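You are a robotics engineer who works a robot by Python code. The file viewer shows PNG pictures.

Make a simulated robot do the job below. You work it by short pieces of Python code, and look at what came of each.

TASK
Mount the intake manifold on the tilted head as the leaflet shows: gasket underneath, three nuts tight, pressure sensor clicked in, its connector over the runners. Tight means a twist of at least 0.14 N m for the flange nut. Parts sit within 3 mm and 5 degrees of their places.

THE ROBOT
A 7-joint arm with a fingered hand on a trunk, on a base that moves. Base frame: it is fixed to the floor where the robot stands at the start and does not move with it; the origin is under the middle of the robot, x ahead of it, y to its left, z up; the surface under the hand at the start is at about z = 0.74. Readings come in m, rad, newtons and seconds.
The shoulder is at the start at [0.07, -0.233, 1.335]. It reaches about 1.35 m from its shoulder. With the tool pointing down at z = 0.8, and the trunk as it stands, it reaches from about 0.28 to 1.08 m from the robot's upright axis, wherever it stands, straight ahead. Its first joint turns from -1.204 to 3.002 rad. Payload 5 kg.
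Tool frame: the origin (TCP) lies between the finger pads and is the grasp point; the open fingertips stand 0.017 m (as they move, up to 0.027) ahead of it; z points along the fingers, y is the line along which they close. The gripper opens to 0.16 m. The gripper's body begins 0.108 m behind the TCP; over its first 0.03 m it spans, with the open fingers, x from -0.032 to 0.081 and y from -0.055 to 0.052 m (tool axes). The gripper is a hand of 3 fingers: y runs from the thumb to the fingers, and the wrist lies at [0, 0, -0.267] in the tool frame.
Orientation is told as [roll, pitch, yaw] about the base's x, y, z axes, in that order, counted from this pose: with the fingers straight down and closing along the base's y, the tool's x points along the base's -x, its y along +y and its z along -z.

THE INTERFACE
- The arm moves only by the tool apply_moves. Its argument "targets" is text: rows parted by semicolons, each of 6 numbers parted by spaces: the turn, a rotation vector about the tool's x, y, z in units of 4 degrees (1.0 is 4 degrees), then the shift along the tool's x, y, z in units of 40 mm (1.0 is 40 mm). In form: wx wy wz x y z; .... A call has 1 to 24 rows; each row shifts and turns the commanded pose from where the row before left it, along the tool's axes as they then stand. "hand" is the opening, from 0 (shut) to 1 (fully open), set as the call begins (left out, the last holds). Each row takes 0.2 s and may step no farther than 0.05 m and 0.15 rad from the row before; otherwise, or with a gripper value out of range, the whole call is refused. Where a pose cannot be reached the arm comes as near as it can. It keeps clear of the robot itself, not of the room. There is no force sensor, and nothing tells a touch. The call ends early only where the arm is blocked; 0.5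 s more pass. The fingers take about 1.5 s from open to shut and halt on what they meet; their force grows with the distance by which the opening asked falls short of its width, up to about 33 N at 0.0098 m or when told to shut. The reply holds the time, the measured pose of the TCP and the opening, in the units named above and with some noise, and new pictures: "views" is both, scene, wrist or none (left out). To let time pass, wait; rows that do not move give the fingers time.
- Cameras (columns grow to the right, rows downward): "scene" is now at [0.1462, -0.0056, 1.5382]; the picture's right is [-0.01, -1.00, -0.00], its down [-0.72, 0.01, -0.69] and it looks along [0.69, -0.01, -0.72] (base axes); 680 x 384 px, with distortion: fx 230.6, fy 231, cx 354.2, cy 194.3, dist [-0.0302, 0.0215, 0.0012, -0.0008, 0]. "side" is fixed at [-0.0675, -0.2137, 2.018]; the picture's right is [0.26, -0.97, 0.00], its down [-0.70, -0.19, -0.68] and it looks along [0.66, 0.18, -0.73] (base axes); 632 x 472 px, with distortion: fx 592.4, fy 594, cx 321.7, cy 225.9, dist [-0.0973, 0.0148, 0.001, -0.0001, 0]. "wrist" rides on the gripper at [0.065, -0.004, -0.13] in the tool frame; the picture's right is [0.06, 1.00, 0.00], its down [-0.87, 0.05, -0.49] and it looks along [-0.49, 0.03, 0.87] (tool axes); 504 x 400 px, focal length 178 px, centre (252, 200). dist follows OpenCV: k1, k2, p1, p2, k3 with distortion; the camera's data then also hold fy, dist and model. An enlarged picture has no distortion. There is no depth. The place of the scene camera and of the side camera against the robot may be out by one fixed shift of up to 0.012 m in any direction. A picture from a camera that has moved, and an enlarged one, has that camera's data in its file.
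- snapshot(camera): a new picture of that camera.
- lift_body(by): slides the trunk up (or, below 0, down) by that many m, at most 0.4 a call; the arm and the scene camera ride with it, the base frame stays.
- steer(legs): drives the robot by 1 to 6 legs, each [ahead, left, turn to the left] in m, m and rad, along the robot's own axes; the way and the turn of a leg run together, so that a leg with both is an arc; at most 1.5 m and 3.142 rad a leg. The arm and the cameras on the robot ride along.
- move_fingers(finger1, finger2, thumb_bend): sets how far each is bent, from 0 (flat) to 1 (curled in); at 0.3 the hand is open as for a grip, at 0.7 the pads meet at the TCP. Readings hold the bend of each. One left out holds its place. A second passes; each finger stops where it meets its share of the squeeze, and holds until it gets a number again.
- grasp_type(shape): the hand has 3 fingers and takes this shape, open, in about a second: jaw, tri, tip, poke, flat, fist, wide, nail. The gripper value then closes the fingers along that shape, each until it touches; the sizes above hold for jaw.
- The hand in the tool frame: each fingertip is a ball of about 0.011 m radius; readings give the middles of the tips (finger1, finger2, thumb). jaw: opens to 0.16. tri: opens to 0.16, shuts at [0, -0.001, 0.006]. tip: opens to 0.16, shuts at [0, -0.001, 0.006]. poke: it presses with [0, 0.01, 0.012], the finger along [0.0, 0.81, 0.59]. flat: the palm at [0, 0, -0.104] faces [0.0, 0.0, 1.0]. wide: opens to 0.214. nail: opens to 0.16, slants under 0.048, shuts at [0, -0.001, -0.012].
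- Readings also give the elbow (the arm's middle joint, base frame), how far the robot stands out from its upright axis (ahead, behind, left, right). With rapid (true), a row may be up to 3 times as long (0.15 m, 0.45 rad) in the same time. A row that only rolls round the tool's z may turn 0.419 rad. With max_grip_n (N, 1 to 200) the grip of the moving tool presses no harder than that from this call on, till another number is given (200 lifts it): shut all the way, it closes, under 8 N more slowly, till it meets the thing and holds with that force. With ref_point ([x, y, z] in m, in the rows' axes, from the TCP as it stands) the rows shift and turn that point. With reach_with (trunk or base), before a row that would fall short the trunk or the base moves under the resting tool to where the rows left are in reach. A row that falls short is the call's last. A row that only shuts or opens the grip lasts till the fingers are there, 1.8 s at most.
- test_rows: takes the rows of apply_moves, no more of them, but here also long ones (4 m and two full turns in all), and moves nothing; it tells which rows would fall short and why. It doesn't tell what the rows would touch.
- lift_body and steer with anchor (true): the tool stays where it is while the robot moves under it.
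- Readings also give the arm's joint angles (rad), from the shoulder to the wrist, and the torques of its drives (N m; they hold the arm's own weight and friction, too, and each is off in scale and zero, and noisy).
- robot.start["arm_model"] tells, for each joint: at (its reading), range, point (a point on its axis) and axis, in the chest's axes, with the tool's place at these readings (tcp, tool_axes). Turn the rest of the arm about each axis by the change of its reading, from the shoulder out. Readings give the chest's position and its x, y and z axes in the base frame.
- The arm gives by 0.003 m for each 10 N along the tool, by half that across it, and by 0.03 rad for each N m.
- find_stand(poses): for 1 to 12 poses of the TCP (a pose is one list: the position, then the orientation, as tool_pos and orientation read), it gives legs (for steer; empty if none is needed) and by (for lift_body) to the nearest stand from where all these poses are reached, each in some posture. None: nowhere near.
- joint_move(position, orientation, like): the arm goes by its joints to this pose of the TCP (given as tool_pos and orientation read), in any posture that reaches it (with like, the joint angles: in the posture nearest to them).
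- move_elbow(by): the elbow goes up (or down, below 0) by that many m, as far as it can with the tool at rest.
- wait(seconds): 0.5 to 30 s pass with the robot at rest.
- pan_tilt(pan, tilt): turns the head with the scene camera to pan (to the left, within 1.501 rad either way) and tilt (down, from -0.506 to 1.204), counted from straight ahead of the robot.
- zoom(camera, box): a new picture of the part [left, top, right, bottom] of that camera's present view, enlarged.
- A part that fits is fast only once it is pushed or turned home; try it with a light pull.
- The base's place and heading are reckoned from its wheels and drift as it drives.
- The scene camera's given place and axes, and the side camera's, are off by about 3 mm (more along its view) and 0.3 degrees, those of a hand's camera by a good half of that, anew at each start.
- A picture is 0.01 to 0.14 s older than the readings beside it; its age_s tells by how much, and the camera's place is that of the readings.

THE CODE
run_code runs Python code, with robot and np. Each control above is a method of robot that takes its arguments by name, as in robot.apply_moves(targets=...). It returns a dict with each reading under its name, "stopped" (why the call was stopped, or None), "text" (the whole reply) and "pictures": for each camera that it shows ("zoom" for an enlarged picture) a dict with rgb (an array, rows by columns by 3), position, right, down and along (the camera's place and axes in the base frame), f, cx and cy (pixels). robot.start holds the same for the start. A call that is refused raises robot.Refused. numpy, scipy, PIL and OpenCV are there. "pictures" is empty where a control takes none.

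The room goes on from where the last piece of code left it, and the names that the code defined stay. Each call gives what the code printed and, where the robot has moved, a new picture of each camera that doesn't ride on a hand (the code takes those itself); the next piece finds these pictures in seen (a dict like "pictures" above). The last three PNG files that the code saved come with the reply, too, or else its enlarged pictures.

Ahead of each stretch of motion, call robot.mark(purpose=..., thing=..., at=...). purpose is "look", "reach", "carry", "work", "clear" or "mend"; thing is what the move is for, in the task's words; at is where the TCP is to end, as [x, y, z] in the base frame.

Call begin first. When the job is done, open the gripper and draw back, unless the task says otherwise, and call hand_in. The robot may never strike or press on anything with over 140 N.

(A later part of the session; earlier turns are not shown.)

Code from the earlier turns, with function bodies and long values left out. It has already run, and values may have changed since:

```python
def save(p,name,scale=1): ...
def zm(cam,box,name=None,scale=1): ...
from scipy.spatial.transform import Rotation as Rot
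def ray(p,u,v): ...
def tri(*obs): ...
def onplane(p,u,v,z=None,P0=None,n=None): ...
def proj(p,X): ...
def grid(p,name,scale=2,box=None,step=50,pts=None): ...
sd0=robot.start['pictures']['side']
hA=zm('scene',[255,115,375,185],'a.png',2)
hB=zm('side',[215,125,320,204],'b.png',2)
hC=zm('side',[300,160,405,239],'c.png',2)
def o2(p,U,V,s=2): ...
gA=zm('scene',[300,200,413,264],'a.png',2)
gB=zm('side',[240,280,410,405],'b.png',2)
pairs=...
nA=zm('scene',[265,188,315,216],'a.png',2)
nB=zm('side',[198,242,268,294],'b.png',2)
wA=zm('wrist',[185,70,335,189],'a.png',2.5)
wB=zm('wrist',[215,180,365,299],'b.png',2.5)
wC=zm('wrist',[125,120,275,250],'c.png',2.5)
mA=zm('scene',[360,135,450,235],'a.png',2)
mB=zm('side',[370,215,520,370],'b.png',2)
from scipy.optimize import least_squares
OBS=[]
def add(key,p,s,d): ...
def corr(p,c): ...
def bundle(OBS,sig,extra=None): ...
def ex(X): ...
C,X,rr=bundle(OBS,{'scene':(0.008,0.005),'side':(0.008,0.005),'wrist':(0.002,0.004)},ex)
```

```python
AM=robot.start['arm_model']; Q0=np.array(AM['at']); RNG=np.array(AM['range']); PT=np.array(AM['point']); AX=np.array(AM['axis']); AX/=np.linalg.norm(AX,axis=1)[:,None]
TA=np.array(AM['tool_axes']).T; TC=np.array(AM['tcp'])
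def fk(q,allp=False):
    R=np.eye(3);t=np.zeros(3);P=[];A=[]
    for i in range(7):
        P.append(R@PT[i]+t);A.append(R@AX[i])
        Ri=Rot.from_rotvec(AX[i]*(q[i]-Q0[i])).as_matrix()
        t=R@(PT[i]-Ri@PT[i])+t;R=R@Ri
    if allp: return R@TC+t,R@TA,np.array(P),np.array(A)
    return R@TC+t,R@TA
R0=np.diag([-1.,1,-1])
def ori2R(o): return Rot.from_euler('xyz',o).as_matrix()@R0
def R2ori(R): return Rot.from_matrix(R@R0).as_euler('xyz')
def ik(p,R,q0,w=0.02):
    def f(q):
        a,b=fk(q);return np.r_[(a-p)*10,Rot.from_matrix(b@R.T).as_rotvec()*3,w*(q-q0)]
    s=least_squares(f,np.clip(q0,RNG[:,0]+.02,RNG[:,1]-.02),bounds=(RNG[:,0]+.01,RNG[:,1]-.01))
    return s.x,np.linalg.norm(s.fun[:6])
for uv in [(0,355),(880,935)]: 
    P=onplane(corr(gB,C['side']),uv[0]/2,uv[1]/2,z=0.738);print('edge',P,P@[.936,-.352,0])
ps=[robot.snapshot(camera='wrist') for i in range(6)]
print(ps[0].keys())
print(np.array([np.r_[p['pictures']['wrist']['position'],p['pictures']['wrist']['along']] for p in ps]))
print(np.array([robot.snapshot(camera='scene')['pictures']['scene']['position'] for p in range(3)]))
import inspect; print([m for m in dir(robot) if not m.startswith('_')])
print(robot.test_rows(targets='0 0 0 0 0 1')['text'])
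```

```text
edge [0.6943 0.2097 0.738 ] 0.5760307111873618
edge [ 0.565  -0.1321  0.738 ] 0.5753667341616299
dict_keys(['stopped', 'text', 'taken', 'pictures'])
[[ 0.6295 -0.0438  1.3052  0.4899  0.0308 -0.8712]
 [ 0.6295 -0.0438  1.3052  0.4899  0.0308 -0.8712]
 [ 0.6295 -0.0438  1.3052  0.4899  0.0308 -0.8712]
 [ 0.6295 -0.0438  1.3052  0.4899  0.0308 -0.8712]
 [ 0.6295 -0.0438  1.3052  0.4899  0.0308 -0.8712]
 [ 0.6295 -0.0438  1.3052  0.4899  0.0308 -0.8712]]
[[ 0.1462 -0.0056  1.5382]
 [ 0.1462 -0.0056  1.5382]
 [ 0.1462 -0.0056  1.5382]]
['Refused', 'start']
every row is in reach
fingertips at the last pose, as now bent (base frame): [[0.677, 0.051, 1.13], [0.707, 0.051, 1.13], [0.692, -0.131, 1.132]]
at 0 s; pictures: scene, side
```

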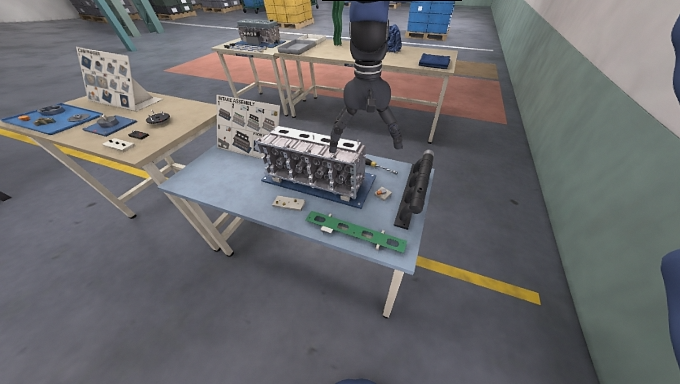

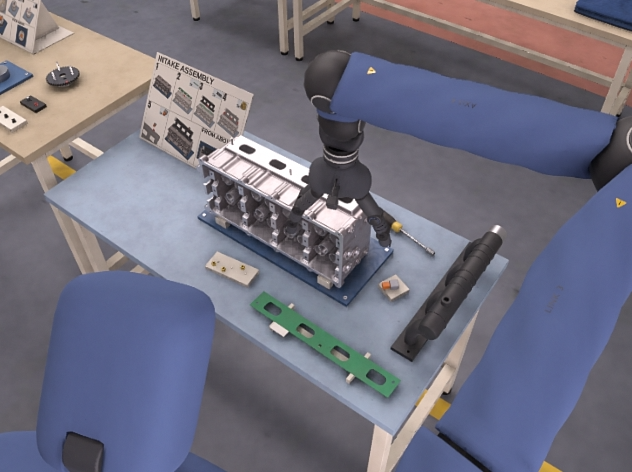

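```python
th=np.radians(-20.6); Nn=np.array([np.cos(th),np.sin(th),0]); Tt=np.array([-np.sin(th),np.cos(th),0]); Z=np.array([0,0,1.])
def W(n,t,z): return n*Nn+t*Tt+z*Z
def Rz(a): return Rot.from_rotvec([0,0,a]).as_matrix()
def Rfrom(z,x):
    z=np.array(z,float);z/=np.linalg.norm(z);x=np.array(x,float);x=x-z*(x@z);x/=np.linalg.norm(x);return np.c_[x,np.cross(z,x),z]
def segd(a,b,c,d):
    s=np.linspace(0,1,30)[:,None];P=a+s*(b-a);Q=c+s*(d-c);return np.min(np.linalg.norm(P[:,None]-Q[None],axis=2))
c45=np.sqrt(.5)
keys=[('gpick',W(.657,.238,.765),Rfrom(-Z,-Tt)),('gplace',W(.917,.52,1.0),Rfrom(-Z,-Tt)),('mpick',W(.96,.03,.84),Rfrom(-Z,-Nn)),('mplace',W(.955,.52,1.1),Rfrom(-Z,-Tt)),
('nutpick',W(.7,.6,.76),Rfrom(-Z,-Nn)),('nutpick45',W(.7,.6,.76),Rfrom(Nn-Z,-Nn)),('nut1',W(.905,.726,1.0),Rfrom(Nn-Z,-Nn)),('nut3',W(.93,.32,1.0),Rfrom(-Z,-Tt)),('dpick',W(1.1,.32,.76),Rfrom(-Z,Tt)),('dpick2',W(1.1,.32,.76),Rfrom(-Z,-Tt)),('dhor',W(.93,.32,1.17),Rfrom(Nn,Z)),('d1',W(.905,.726,1.18),Rfrom(-Z,-Tt)),('d3',W(.93,.32,1.18),Rfrom(-Z,-Tt))]
for (rn,rt,hd,lift) in [(.2,.55,th,0),(.2,.45,th,0),(.2,.45,0,0),(.2,.55,th,0.12),(.22,.35,0,0.12)]:
    print(rn,rt,hd,lift); B=W(rn,rt,1.3347+lift);Rb=Rz(hd)
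    for k,p,R in keys:
        q,e=ik(Rb.T@(p-B),Rb.T@R,np.r_[Q0[:4],-1.2,Q0[5],0.5])
        _,_,P,_=fk(q,True);P=P@Rb.T+B
        oc=[min(segd(sd0['position'],X[s],P[a],P[b]) for a,b in[(1,3),(3,4)]) for s in('s1top','s2top','s3top')]
        print('  ',k,np.round(q,2),round(e,3),'elbow',np.round([P[3]@Nn,P[3]@Tt,P[3][2]],2),np.round(oc,2))
```

```text
0.2 0.55 -0.3595378259108319 0
   gpick [ 1.62  0.99 -2.25  2.3  -1.05 -0.39 -0.38] 0.0 elbow [ 0.6  -0.13  1.33] [0.21 0.17 0.1 ]
   gplace [ 1.92  0.38 -2.02  1.85 -1.18  0.23 -0.13] 0.0 elbow [0.77 0.14 1.51] [0.07 0.02 0.11]
   mpick [ 1.72  0.98 -2.12  1.56 -1.15  0.09  0.58] 0.0 elbow [ 0.6  -0.13  1.37] [0.2  0.15 0.11]
   mplace [ 2.03  0.36 -2.    1.75 -1.25  0.39 -0.22] 0.0 elbow [0.75 0.15 1.57] [0.06 0.04 0.14]
   nutpick [ 1.49  0.23 -2.01  2.06 -1.19 -0.27  1.79] 0.0 elbow [0.82 0.22 1.28] [0.04 0.04 0.07]
   nutpick45 [ 0.75  0.47 -1.68  2.24 -0.38 -1.78  0.47] 0.001 elbow [0.61 0.1  0.96] [0.26 0.26 0.27]
   nut1 [ 1.88 -0.09 -2.01  1.99 -1.41 -0.59  2.13] 0.001 elbow [0.8  0.4  1.49] [0.03 0.13 0.25]
   nut3 [ 1.97  0.68 -2.11  1.89 -1.21  0.21 -0.41] 0.0 elbow [ 0.69 -0.01  1.5 ] [0.13 0.06 0.02]
   dpick [ 1.42  0.49 -1.8   1.18 -1.25 -0.    2.27] 0.0 elbow [0.77 0.09 1.26] [0.17 0.11 0.04]
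   dpick2 [ 1.68  0.37 -2.37  1.27 -0.86  0.31 -0.6 ] 0.0 elbow [0.8  0.14 1.37] [0.12 0.04 0.06]
   dhor [ 1.8   0.83 -2.1   2.46 -1.3  -1.74 -1.49] 0.001 elbow [ 0.66 -0.07  1.41] [0.13 0.02 0.03]
   d1 [ 2.11  0.06 -1.88  1.61 -1.27  0.53 -0.02] 0.0 elbow [0.75 0.32 1.62] [0.03 0.13 0.24]
   d3 [ 2.17  0.68 -2.01  1.85 -1.4   0.43 -0.47] 0.0 elbow [ 0.65 -0.01  1.58] [0.1  0.03 0.05]
0.2 0.45 -0.3595378259108319 0
   gpick [ 1.58  0.75 -2.21  2.31 -1.07 -0.4  -0.12] 0.0 elbow [ 0.7  -0.14  1.32] [0.23 0.16 0.08]
   gplace [ 1.91  0.21 -2.    1.75 -1.16  0.27 -0.05] 0.0 elbow [0.79 0.14 1.51] [0.12 0.04 0.08]
   mpick [ 1.7   0.89 -2.09  1.65 -1.15  0.06  0.75] 0.0 elbow [ 0.64 -0.2   1.37] [0.23 0.18 0.14]
   mplace [ 2.02  0.2  -1.98  1.65 -1.22  0.42 -0.14] 0.0 elbow [0.77 0.14 1.57] [0.1  0.01 0.09]
   nutpick [ 1.48  0.06 -1.98  1.93 -1.21 -0.22  1.84] 0.0 elbow [0.82 0.22 1.27] [0.04 0.04 0.05]
   nutpick45 [ 1.59 -0.39 -2.37  2.07 -1.46 -0.81  2.67] 0.294 elbow [0.77 0.46 1.32] [0.02 0.09 0.22]
   nut1 [ 1.88 -0.24 -1.99  1.8  -1.4  -0.51  2.1 ] 0.0 elbow [0.78 0.39 1.48] [0.02 0.08 0.2 ]
   nut3 [ 1.94  0.53 -2.07  1.87 -1.19  0.22 -0.27] 0.0 elbow [ 0.74 -0.04  1.5 ] [0.17 0.1  0.03]
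   dpick [ 1.42  0.37 -1.78  1.15 -1.27 -0.02  2.37] 0.0 elbow [0.79 0.05 1.25] [0.21 0.14 0.06]
   dpick2 [ 1.66  0.26 -2.33  1.25 -0.88  0.31 -0.51] 0.0 elbow [0.81 0.1  1.36] [0.17 0.09 0.02]
   dhor [ 1.58  0.76 -1.83  2.44 -0.94 -1.78 -2.02] 0.002 elbow [ 0.7  -0.14  1.33] [0.17 0.05 0.01]
   d1 [ 2.12 -0.12 -1.9   1.43 -1.25  0.59 -0.01] 0.0 elbow [0.74 0.33 1.61] [0.03 0.09 0.19]
   d3 [ 2.14  0.54 -1.97  1.84 -1.35  0.45 -0.32] 0.0 elbow [ 0.69 -0.04  1.6 ] [0.15 0.07 0.03]
0.2 0.45 0 0
   gpick [ 1.55  1.21 -2.27  2.44 -1.07 -0.53 -0.11] 0.0 elbow [ 0.73 -0.14  1.31] [0.19 0.14 0.08]
   gplace [ 1.93  0.66 -2.04  1.97 -1.24  0.18  0.06] 0.0 elbow [0.86 0.11 1.49] [0.11 0.03 0.08]
   mpick [ 1.76  1.42 -2.09  1.81 -1.24 -0.05  0.73] 0.0 elbow [ 0.64 -0.22  1.34] [0.2  0.16 0.12]
   mplace [ 2.05  0.66 -2.01  1.88 -1.33  0.32 -0.03] 0.0 elbow [0.84 0.11 1.54] [0.11 0.01 0.09]
   nutpick [ 1.49  0.41 -2.02  2.1  -1.18 -0.29  2.01] 0.0 elbow [0.9  0.26 1.28] [0.03 0.03 0.09]
   nutpick45 [ 0.68  0.54 -1.59  2.23 -0.19 -1.95  0.48] 0.001 elbow [0.73 0.13 0.95] [0.21 0.2  0.2 ]
   nut1 [ 1.92  0.05 -2.13  2.   -1.46 -0.49  2.34] 0.001 elbow [0.84 0.45 1.51] [0.02 0.1  0.22]
   nut3 [ 1.99  1.03 -2.08  2.06 -1.34  0.12 -0.21] 0.0 elbow [ 0.78 -0.07  1.45] [0.16 0.09 0.03]
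   dpick [ 1.44  0.86 -1.84  1.45 -1.2  -0.03  2.52] 0.0 elbow [0.85 0.02 1.28] [0.17 0.11 0.04]
   dpick2 [ 1.7   0.76 -2.33  1.49 -0.92  0.15 -0.47] 0.0 elbow [0.87 0.06 1.37] [0.15 0.07 0.02]
   dhor [ 2.02  0.95 -2.56  2.5  -0.59 -1.95 -1.94] 0.401 elbow [ 0.8  -0.05  1.46] [0.15 0.06 0.02]
   d1 [ 2.09  0.3  -1.92  1.67 -1.34  0.48  0.13] 0.0 elbow [0.84 0.3  1.6 ] [0.04 0.06 0.18]
   d3 [ 2.34  0.97 -2.16  2.04 -1.46  0.4  -0.24] 0.0 elbow [ 0.74 -0.07  1.56] [0.14 0.06 0.03]
0.2 0.55 -0.3595378259108319 0.12
   gpick [ 1.47  0.89 -2.37  2.13 -0.8  -0.47 -0.5 ] 0.0 elbow [ 0.64 -0.1   1.4 ] [0.12 0.08 0.05]
   gplace [ 1.79  0.35 -2.1   1.8  -1.08  0.1  -0.15] 0.0 elbow [0.79 0.16 1.56] [0.01 0.08 0.16]
   mpick [ 1.55  0.92 -2.14  1.45 -0.99  0.06  0.55] 0.0 elbow [ 0.63 -0.11  1.43] [0.11 0.07 0.04]
   mplace [ 1.9   0.35 -2.06  1.75 -1.15  0.25 -0.2 ] 0.0 elbow [0.78 0.16 1.62] [0.03 0.1  0.18]
   nutpick [ 1.31  0.23 -2.06  1.89 -1.11 -0.4   1.63] 0.0 elbow [0.8  0.22 1.3 ] [0.04 0.01 0.09]
   nutpick45 [ 0.87  0.38 -1.94  2.03 -0.6  -1.65  0.95] 0.0 elbow [0.67 0.14 1.1 ] [0.16 0.15 0.14]
   nut1 [ 1.68 -0.11 -2.1   1.89 -1.39 -0.76  2.11] 0.001 elbow [0.82 0.41 1.5 ] [0.06 0.16 0.27]
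   nut3 [ 1.83  0.65 -2.19  1.84 -1.08  0.09 -0.42] 0.0 elbow [0.72 0.   1.56] [0.05 0.02 0.08]
   dpick [ 1.26  0.42 -1.75  1.   -1.16 -0.07  2.15] 0.0 elbow [0.76 0.12 1.29] [0.1  0.04 0.02]
   dpick2 [ 1.52  0.3  -2.43  1.11 -0.73  0.31 -0.6 ] 0.0 elbow [0.81 0.18 1.4 ] [0.05 0.04 0.12]
   dhor [ 1.65  0.72 -2.26  2.32 -1.29 -1.94 -1.34] 0.001 elbow [ 0.71 -0.03  1.47] [0.08 0.01 0.04]
   d1 [ 1.97  0.05 -1.94  1.64 -1.19  0.38  0.02] 0.0 elbow [0.79 0.33 1.67] [0.07 0.16 0.27]
   d3 [ 2.03  0.69 -2.07  1.89 -1.28  0.28 -0.42] 0.0 elbow [ 0.68 -0.01  1.65] [0.04 0.04 0.1 ]
0.22 0.35 0 0.12
   gpick [ 1.35  0.83 -2.33  2.26 -0.86 -0.65  0.03] 0.0 elbow [ 0.86 -0.08  1.35] [0.13 0.07 0.03]
   gplace [ 1.77  0.46 -2.08  1.84 -1.12  0.07  0.14] 0.0 elbow [0.92 0.13 1.54] [0.1  0.02 0.08]
   mpick [ 1.57  1.23 -2.17  1.82 -0.99 -0.13  0.9 ] 0.0 elbow [ 0.75 -0.25  1.44] [0.13 0.09 0.05]
   mplace [ 1.89  0.48 -2.04  1.8  -1.2   0.21  0.09] 0.0 elbow [0.9  0.12 1.6 ] [0.1  0.01 0.08]
   nutpick [ 1.3   0.22 -2.01  1.81 -1.14 -0.37  1.92] 0.0 elbow [0.89 0.26 1.29] [0.03 0.03 0.08]
   nutpick45 [ 0.64  0.33 -1.62  1.89 -0.42 -1.84  0.74] 0.0 elbow [0.72 0.13 1.02] [0.13 0.11 0.13]
   nut1 [ 1.71 -0.12 -2.16  1.71 -1.45 -0.57  2.31] 0.001 elbow [0.84 0.45 1.51] [0.04 0.05 0.15]
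   nut3 [ 1.81  0.82 -2.14  2.02 -1.15 -0.01 -0.06] 0.0 elbow [ 0.87 -0.06  1.54] [0.12 0.05 0.03]
   dpick [ 1.24  0.68 -1.75  1.29 -1.13 -0.13  2.53] 0.0 elbow [0.88 0.01 1.31] [0.13 0.07 0.02]
   dpick2 [ 1.53  0.57 -2.33  1.36 -0.79  0.12 -0.36] 0.0 elbow [0.91 0.07 1.41] [0.12 0.05 0.04]
   dhor [ 1.82  0.7  -2.56  2.45 -0.27 -2.   -2.07] 0.288 elbow [ 0.89 -0.01  1.54] [0.12 0.04 0.04]
   d1 [ 1.94  0.13 -1.96  1.55 -1.24  0.38  0.2 ] 0.0 elbow [0.87 0.31 1.65] [0.06 0.03 0.13]
   d3 [ 2.03  0.85 -2.02  2.08 -1.35  0.22 -0.03] 0.0 elbow [ 0.84 -0.09  1.62] [0.11 0.05 0.03]
at 0 s; pictures: none, as the robot has not moved
```

```python
D=W(.17,.52,0)[:2]; h=th/2
al=Rz(-h)[:2,:2]@D/(np.sin(h)/h); print(al)
robot.mark(purpose='reach',thing='gasket',at=list(map(float,W(.86,.48,1.175))))
r=robot.steer(legs=[[float(al[0]),float(al[1]),float(th)]]); print(r['text']); ST=r
w1=robot.snapshot(camera='wrist')['pictures']['wrist']; save(w1,'a.png',2)
```

```text
[0.2616 0.4838]
clock: 3.5
tool_pos: [0.969, 0.1396, 1.1761]
orientation: [0.001, 0.003, -0.351]
width: 0.1601
shape: jaw
bend: [0.3, 0.3, 0.3]
fingertips: [[0.014, 0.0908, 0.0053], [-0.0151, 0.0909, 0.0062], [-0.0001, -0.091, 0.0054]]
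joint angles: [2.032, 0.445, -1.751, 1.895, -1.461, 0.398, 1.435]
joint torques: [44.48, 0.69, 22.27, -1.33, 0.29, -0.62, 0.33]
elbow: [0.6869, -0.186, 1.5616]
trunk travel left (down, up): [-0.725, 0.215]
robot x, y, heading: [0.3315, 0.4144, -0.347]
stands out: [0.748, 0.28, 0.28, 0.526]
chest position: [0.3365, 0.409, 1.3342]
chest axes: [[0.939, -0.3439, -0.0048], [0.3439, 0.939, 0.0025], [0.0037, -0.0039, 1.0]]
head pan, tilt: [-0.014, 0.798]
at 4 s; pictures: scene, side, a.png
```

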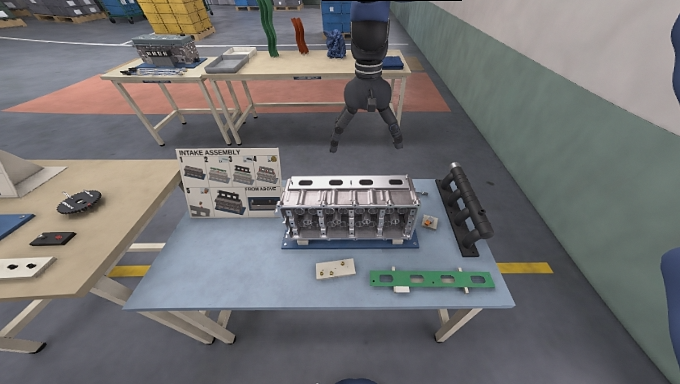

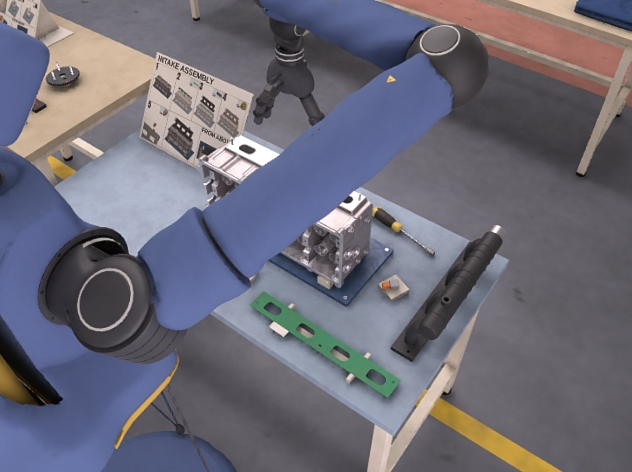

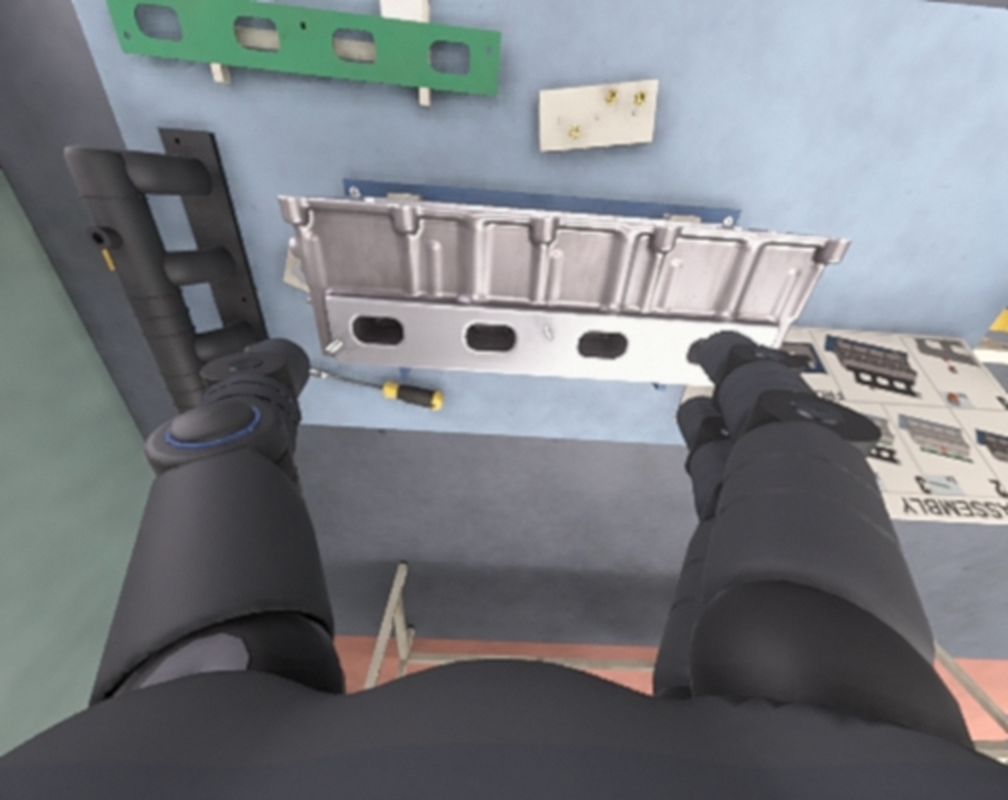

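```python
zm('scene',[236,178,296,222],'a.png',2)
s2A=zm('scene',[278,160,358,205],'b.png',2)
s2B=zm('scene',[345,160,425,205],'c.png',2)
```

```text
at 4 s; pictures: a.png, b.png, c.png
```

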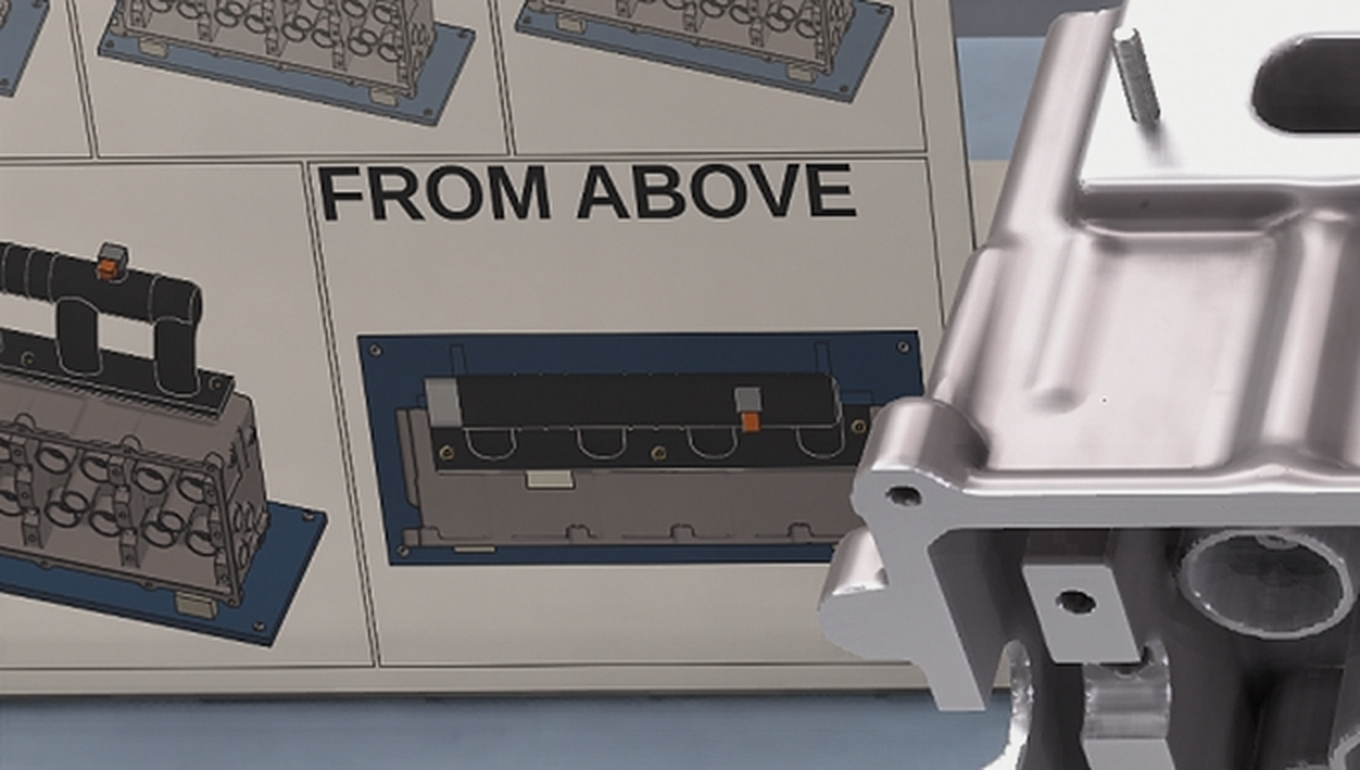

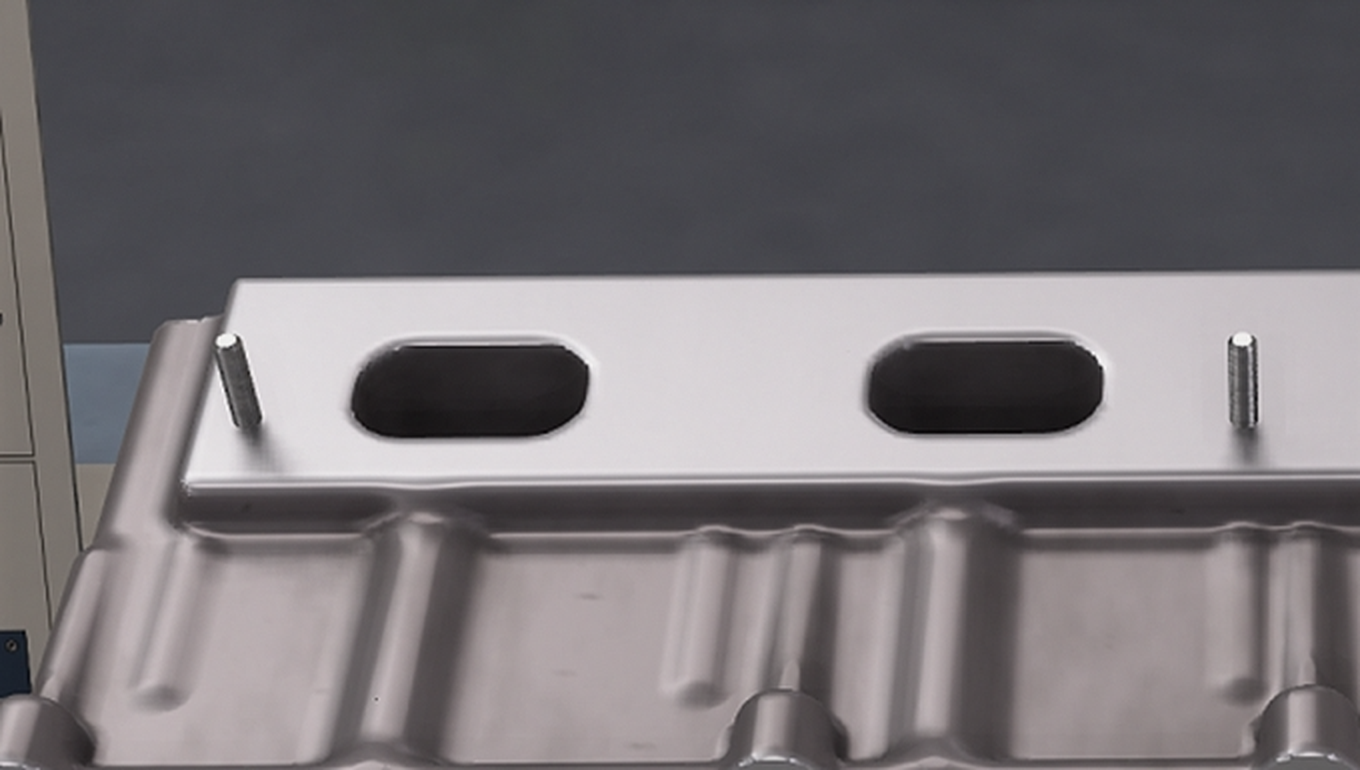

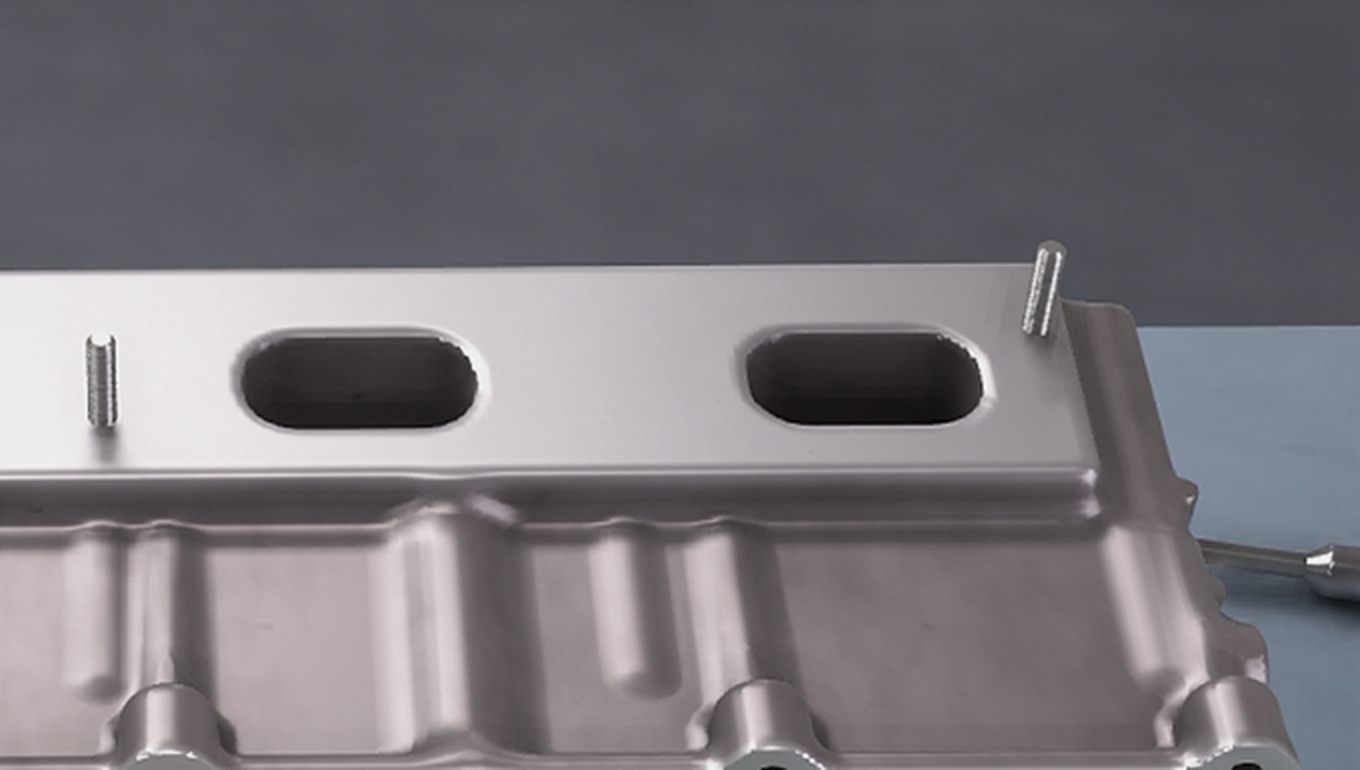

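```python
w1A=zm('wrist',[135,90,275,201],'a.png',2.5)
w1B=zm('wrist',[255,90,435,233],'b.png',2.5)
w1C=zm('wrist',[145,150,235,221],'c.png',2.5)
```

```text
at 4 s; pictures: a.png, b.png, c.png
```

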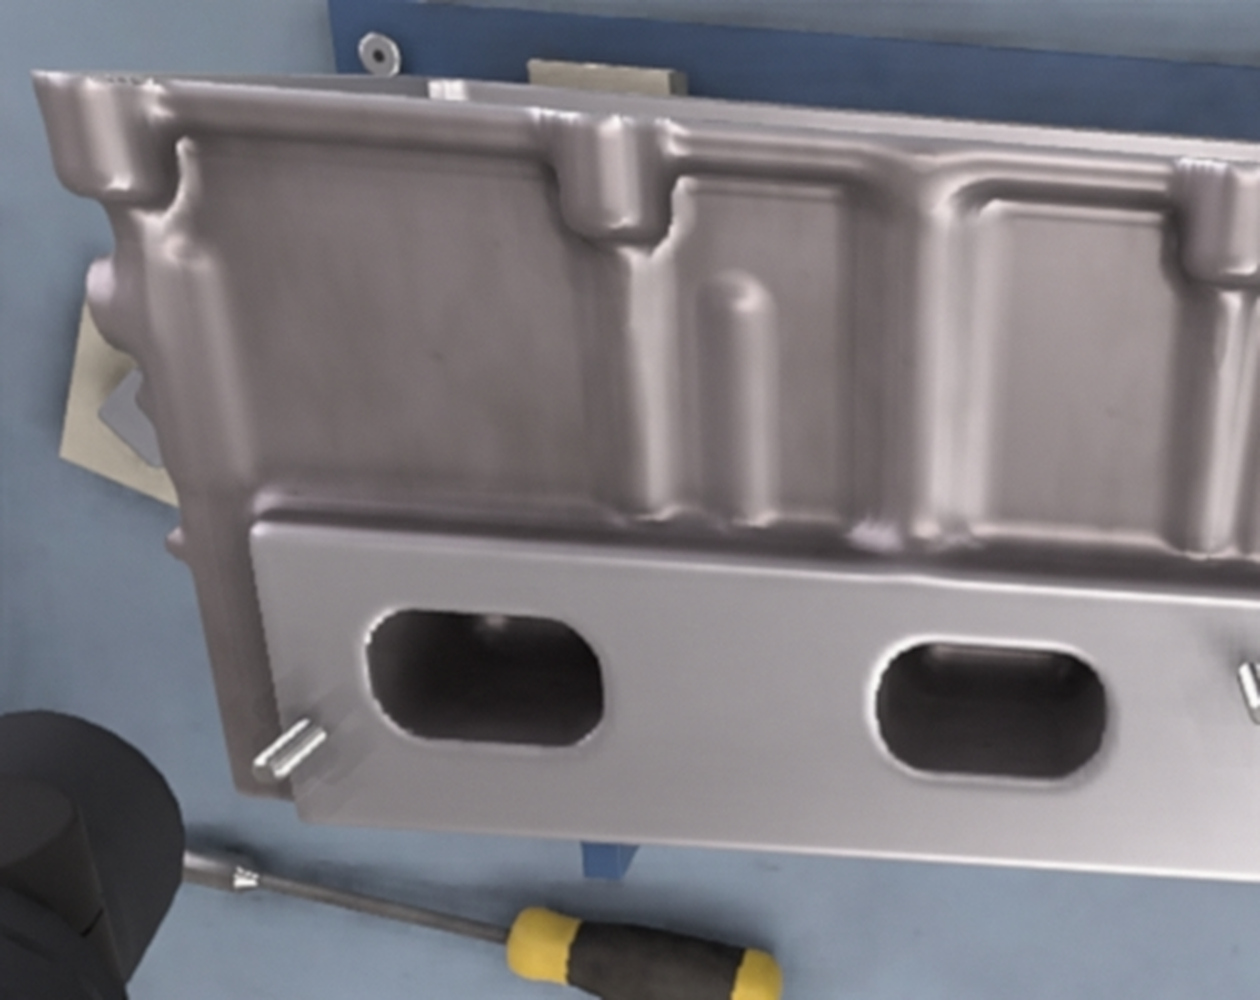

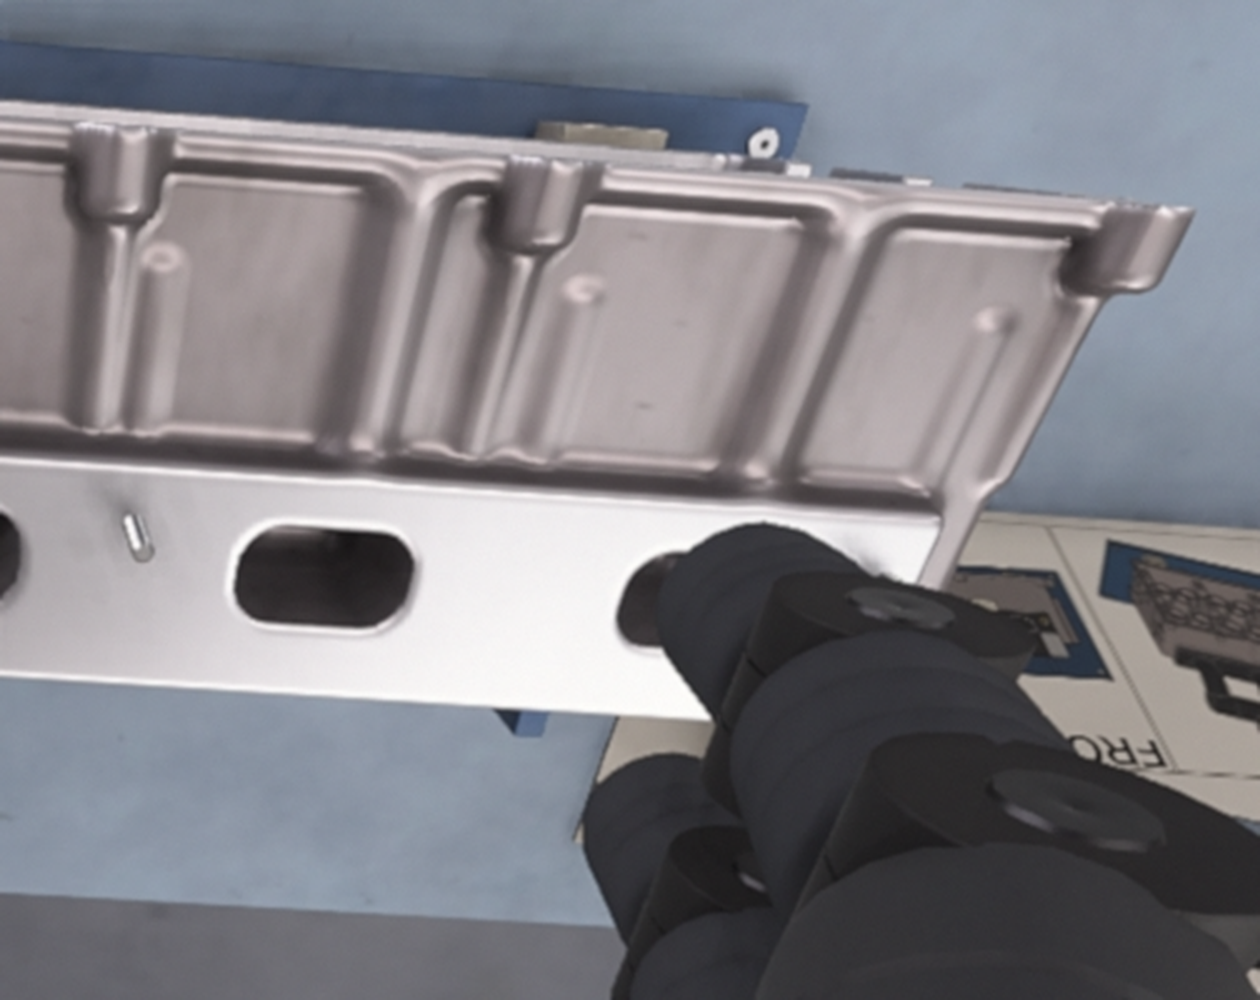

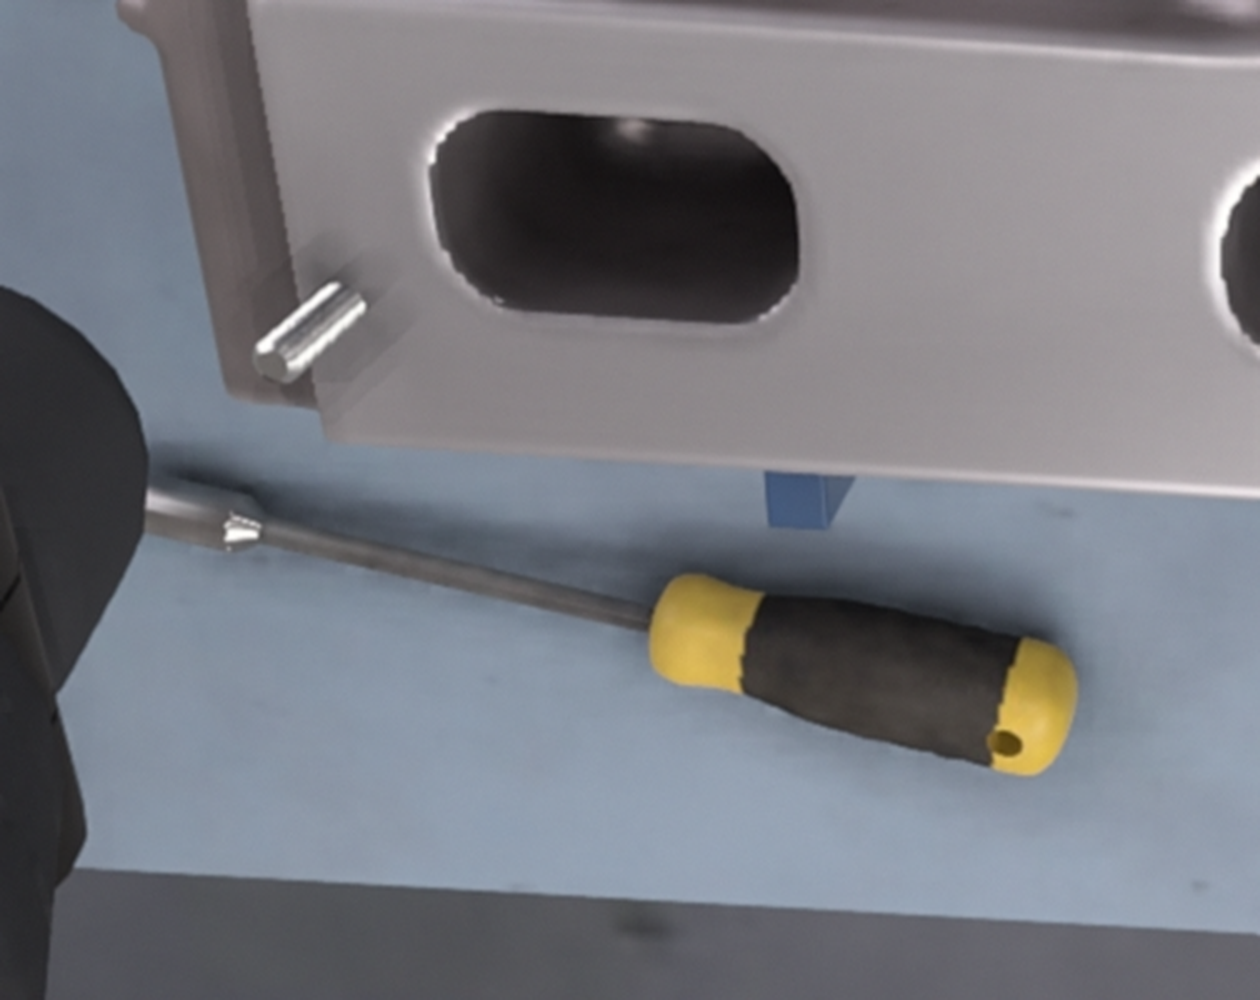

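```python
s2G=zm('scene',[365,235,505,314],'a.png',2)
w1G=zm('wrist',[45,0,265,174],'b.png',2.5)
w1N=zm('wrist',[260,25,380,120],'c.png',2.5)
```

```text
at 4 s; pictures: a.png, b.png, c.png
```

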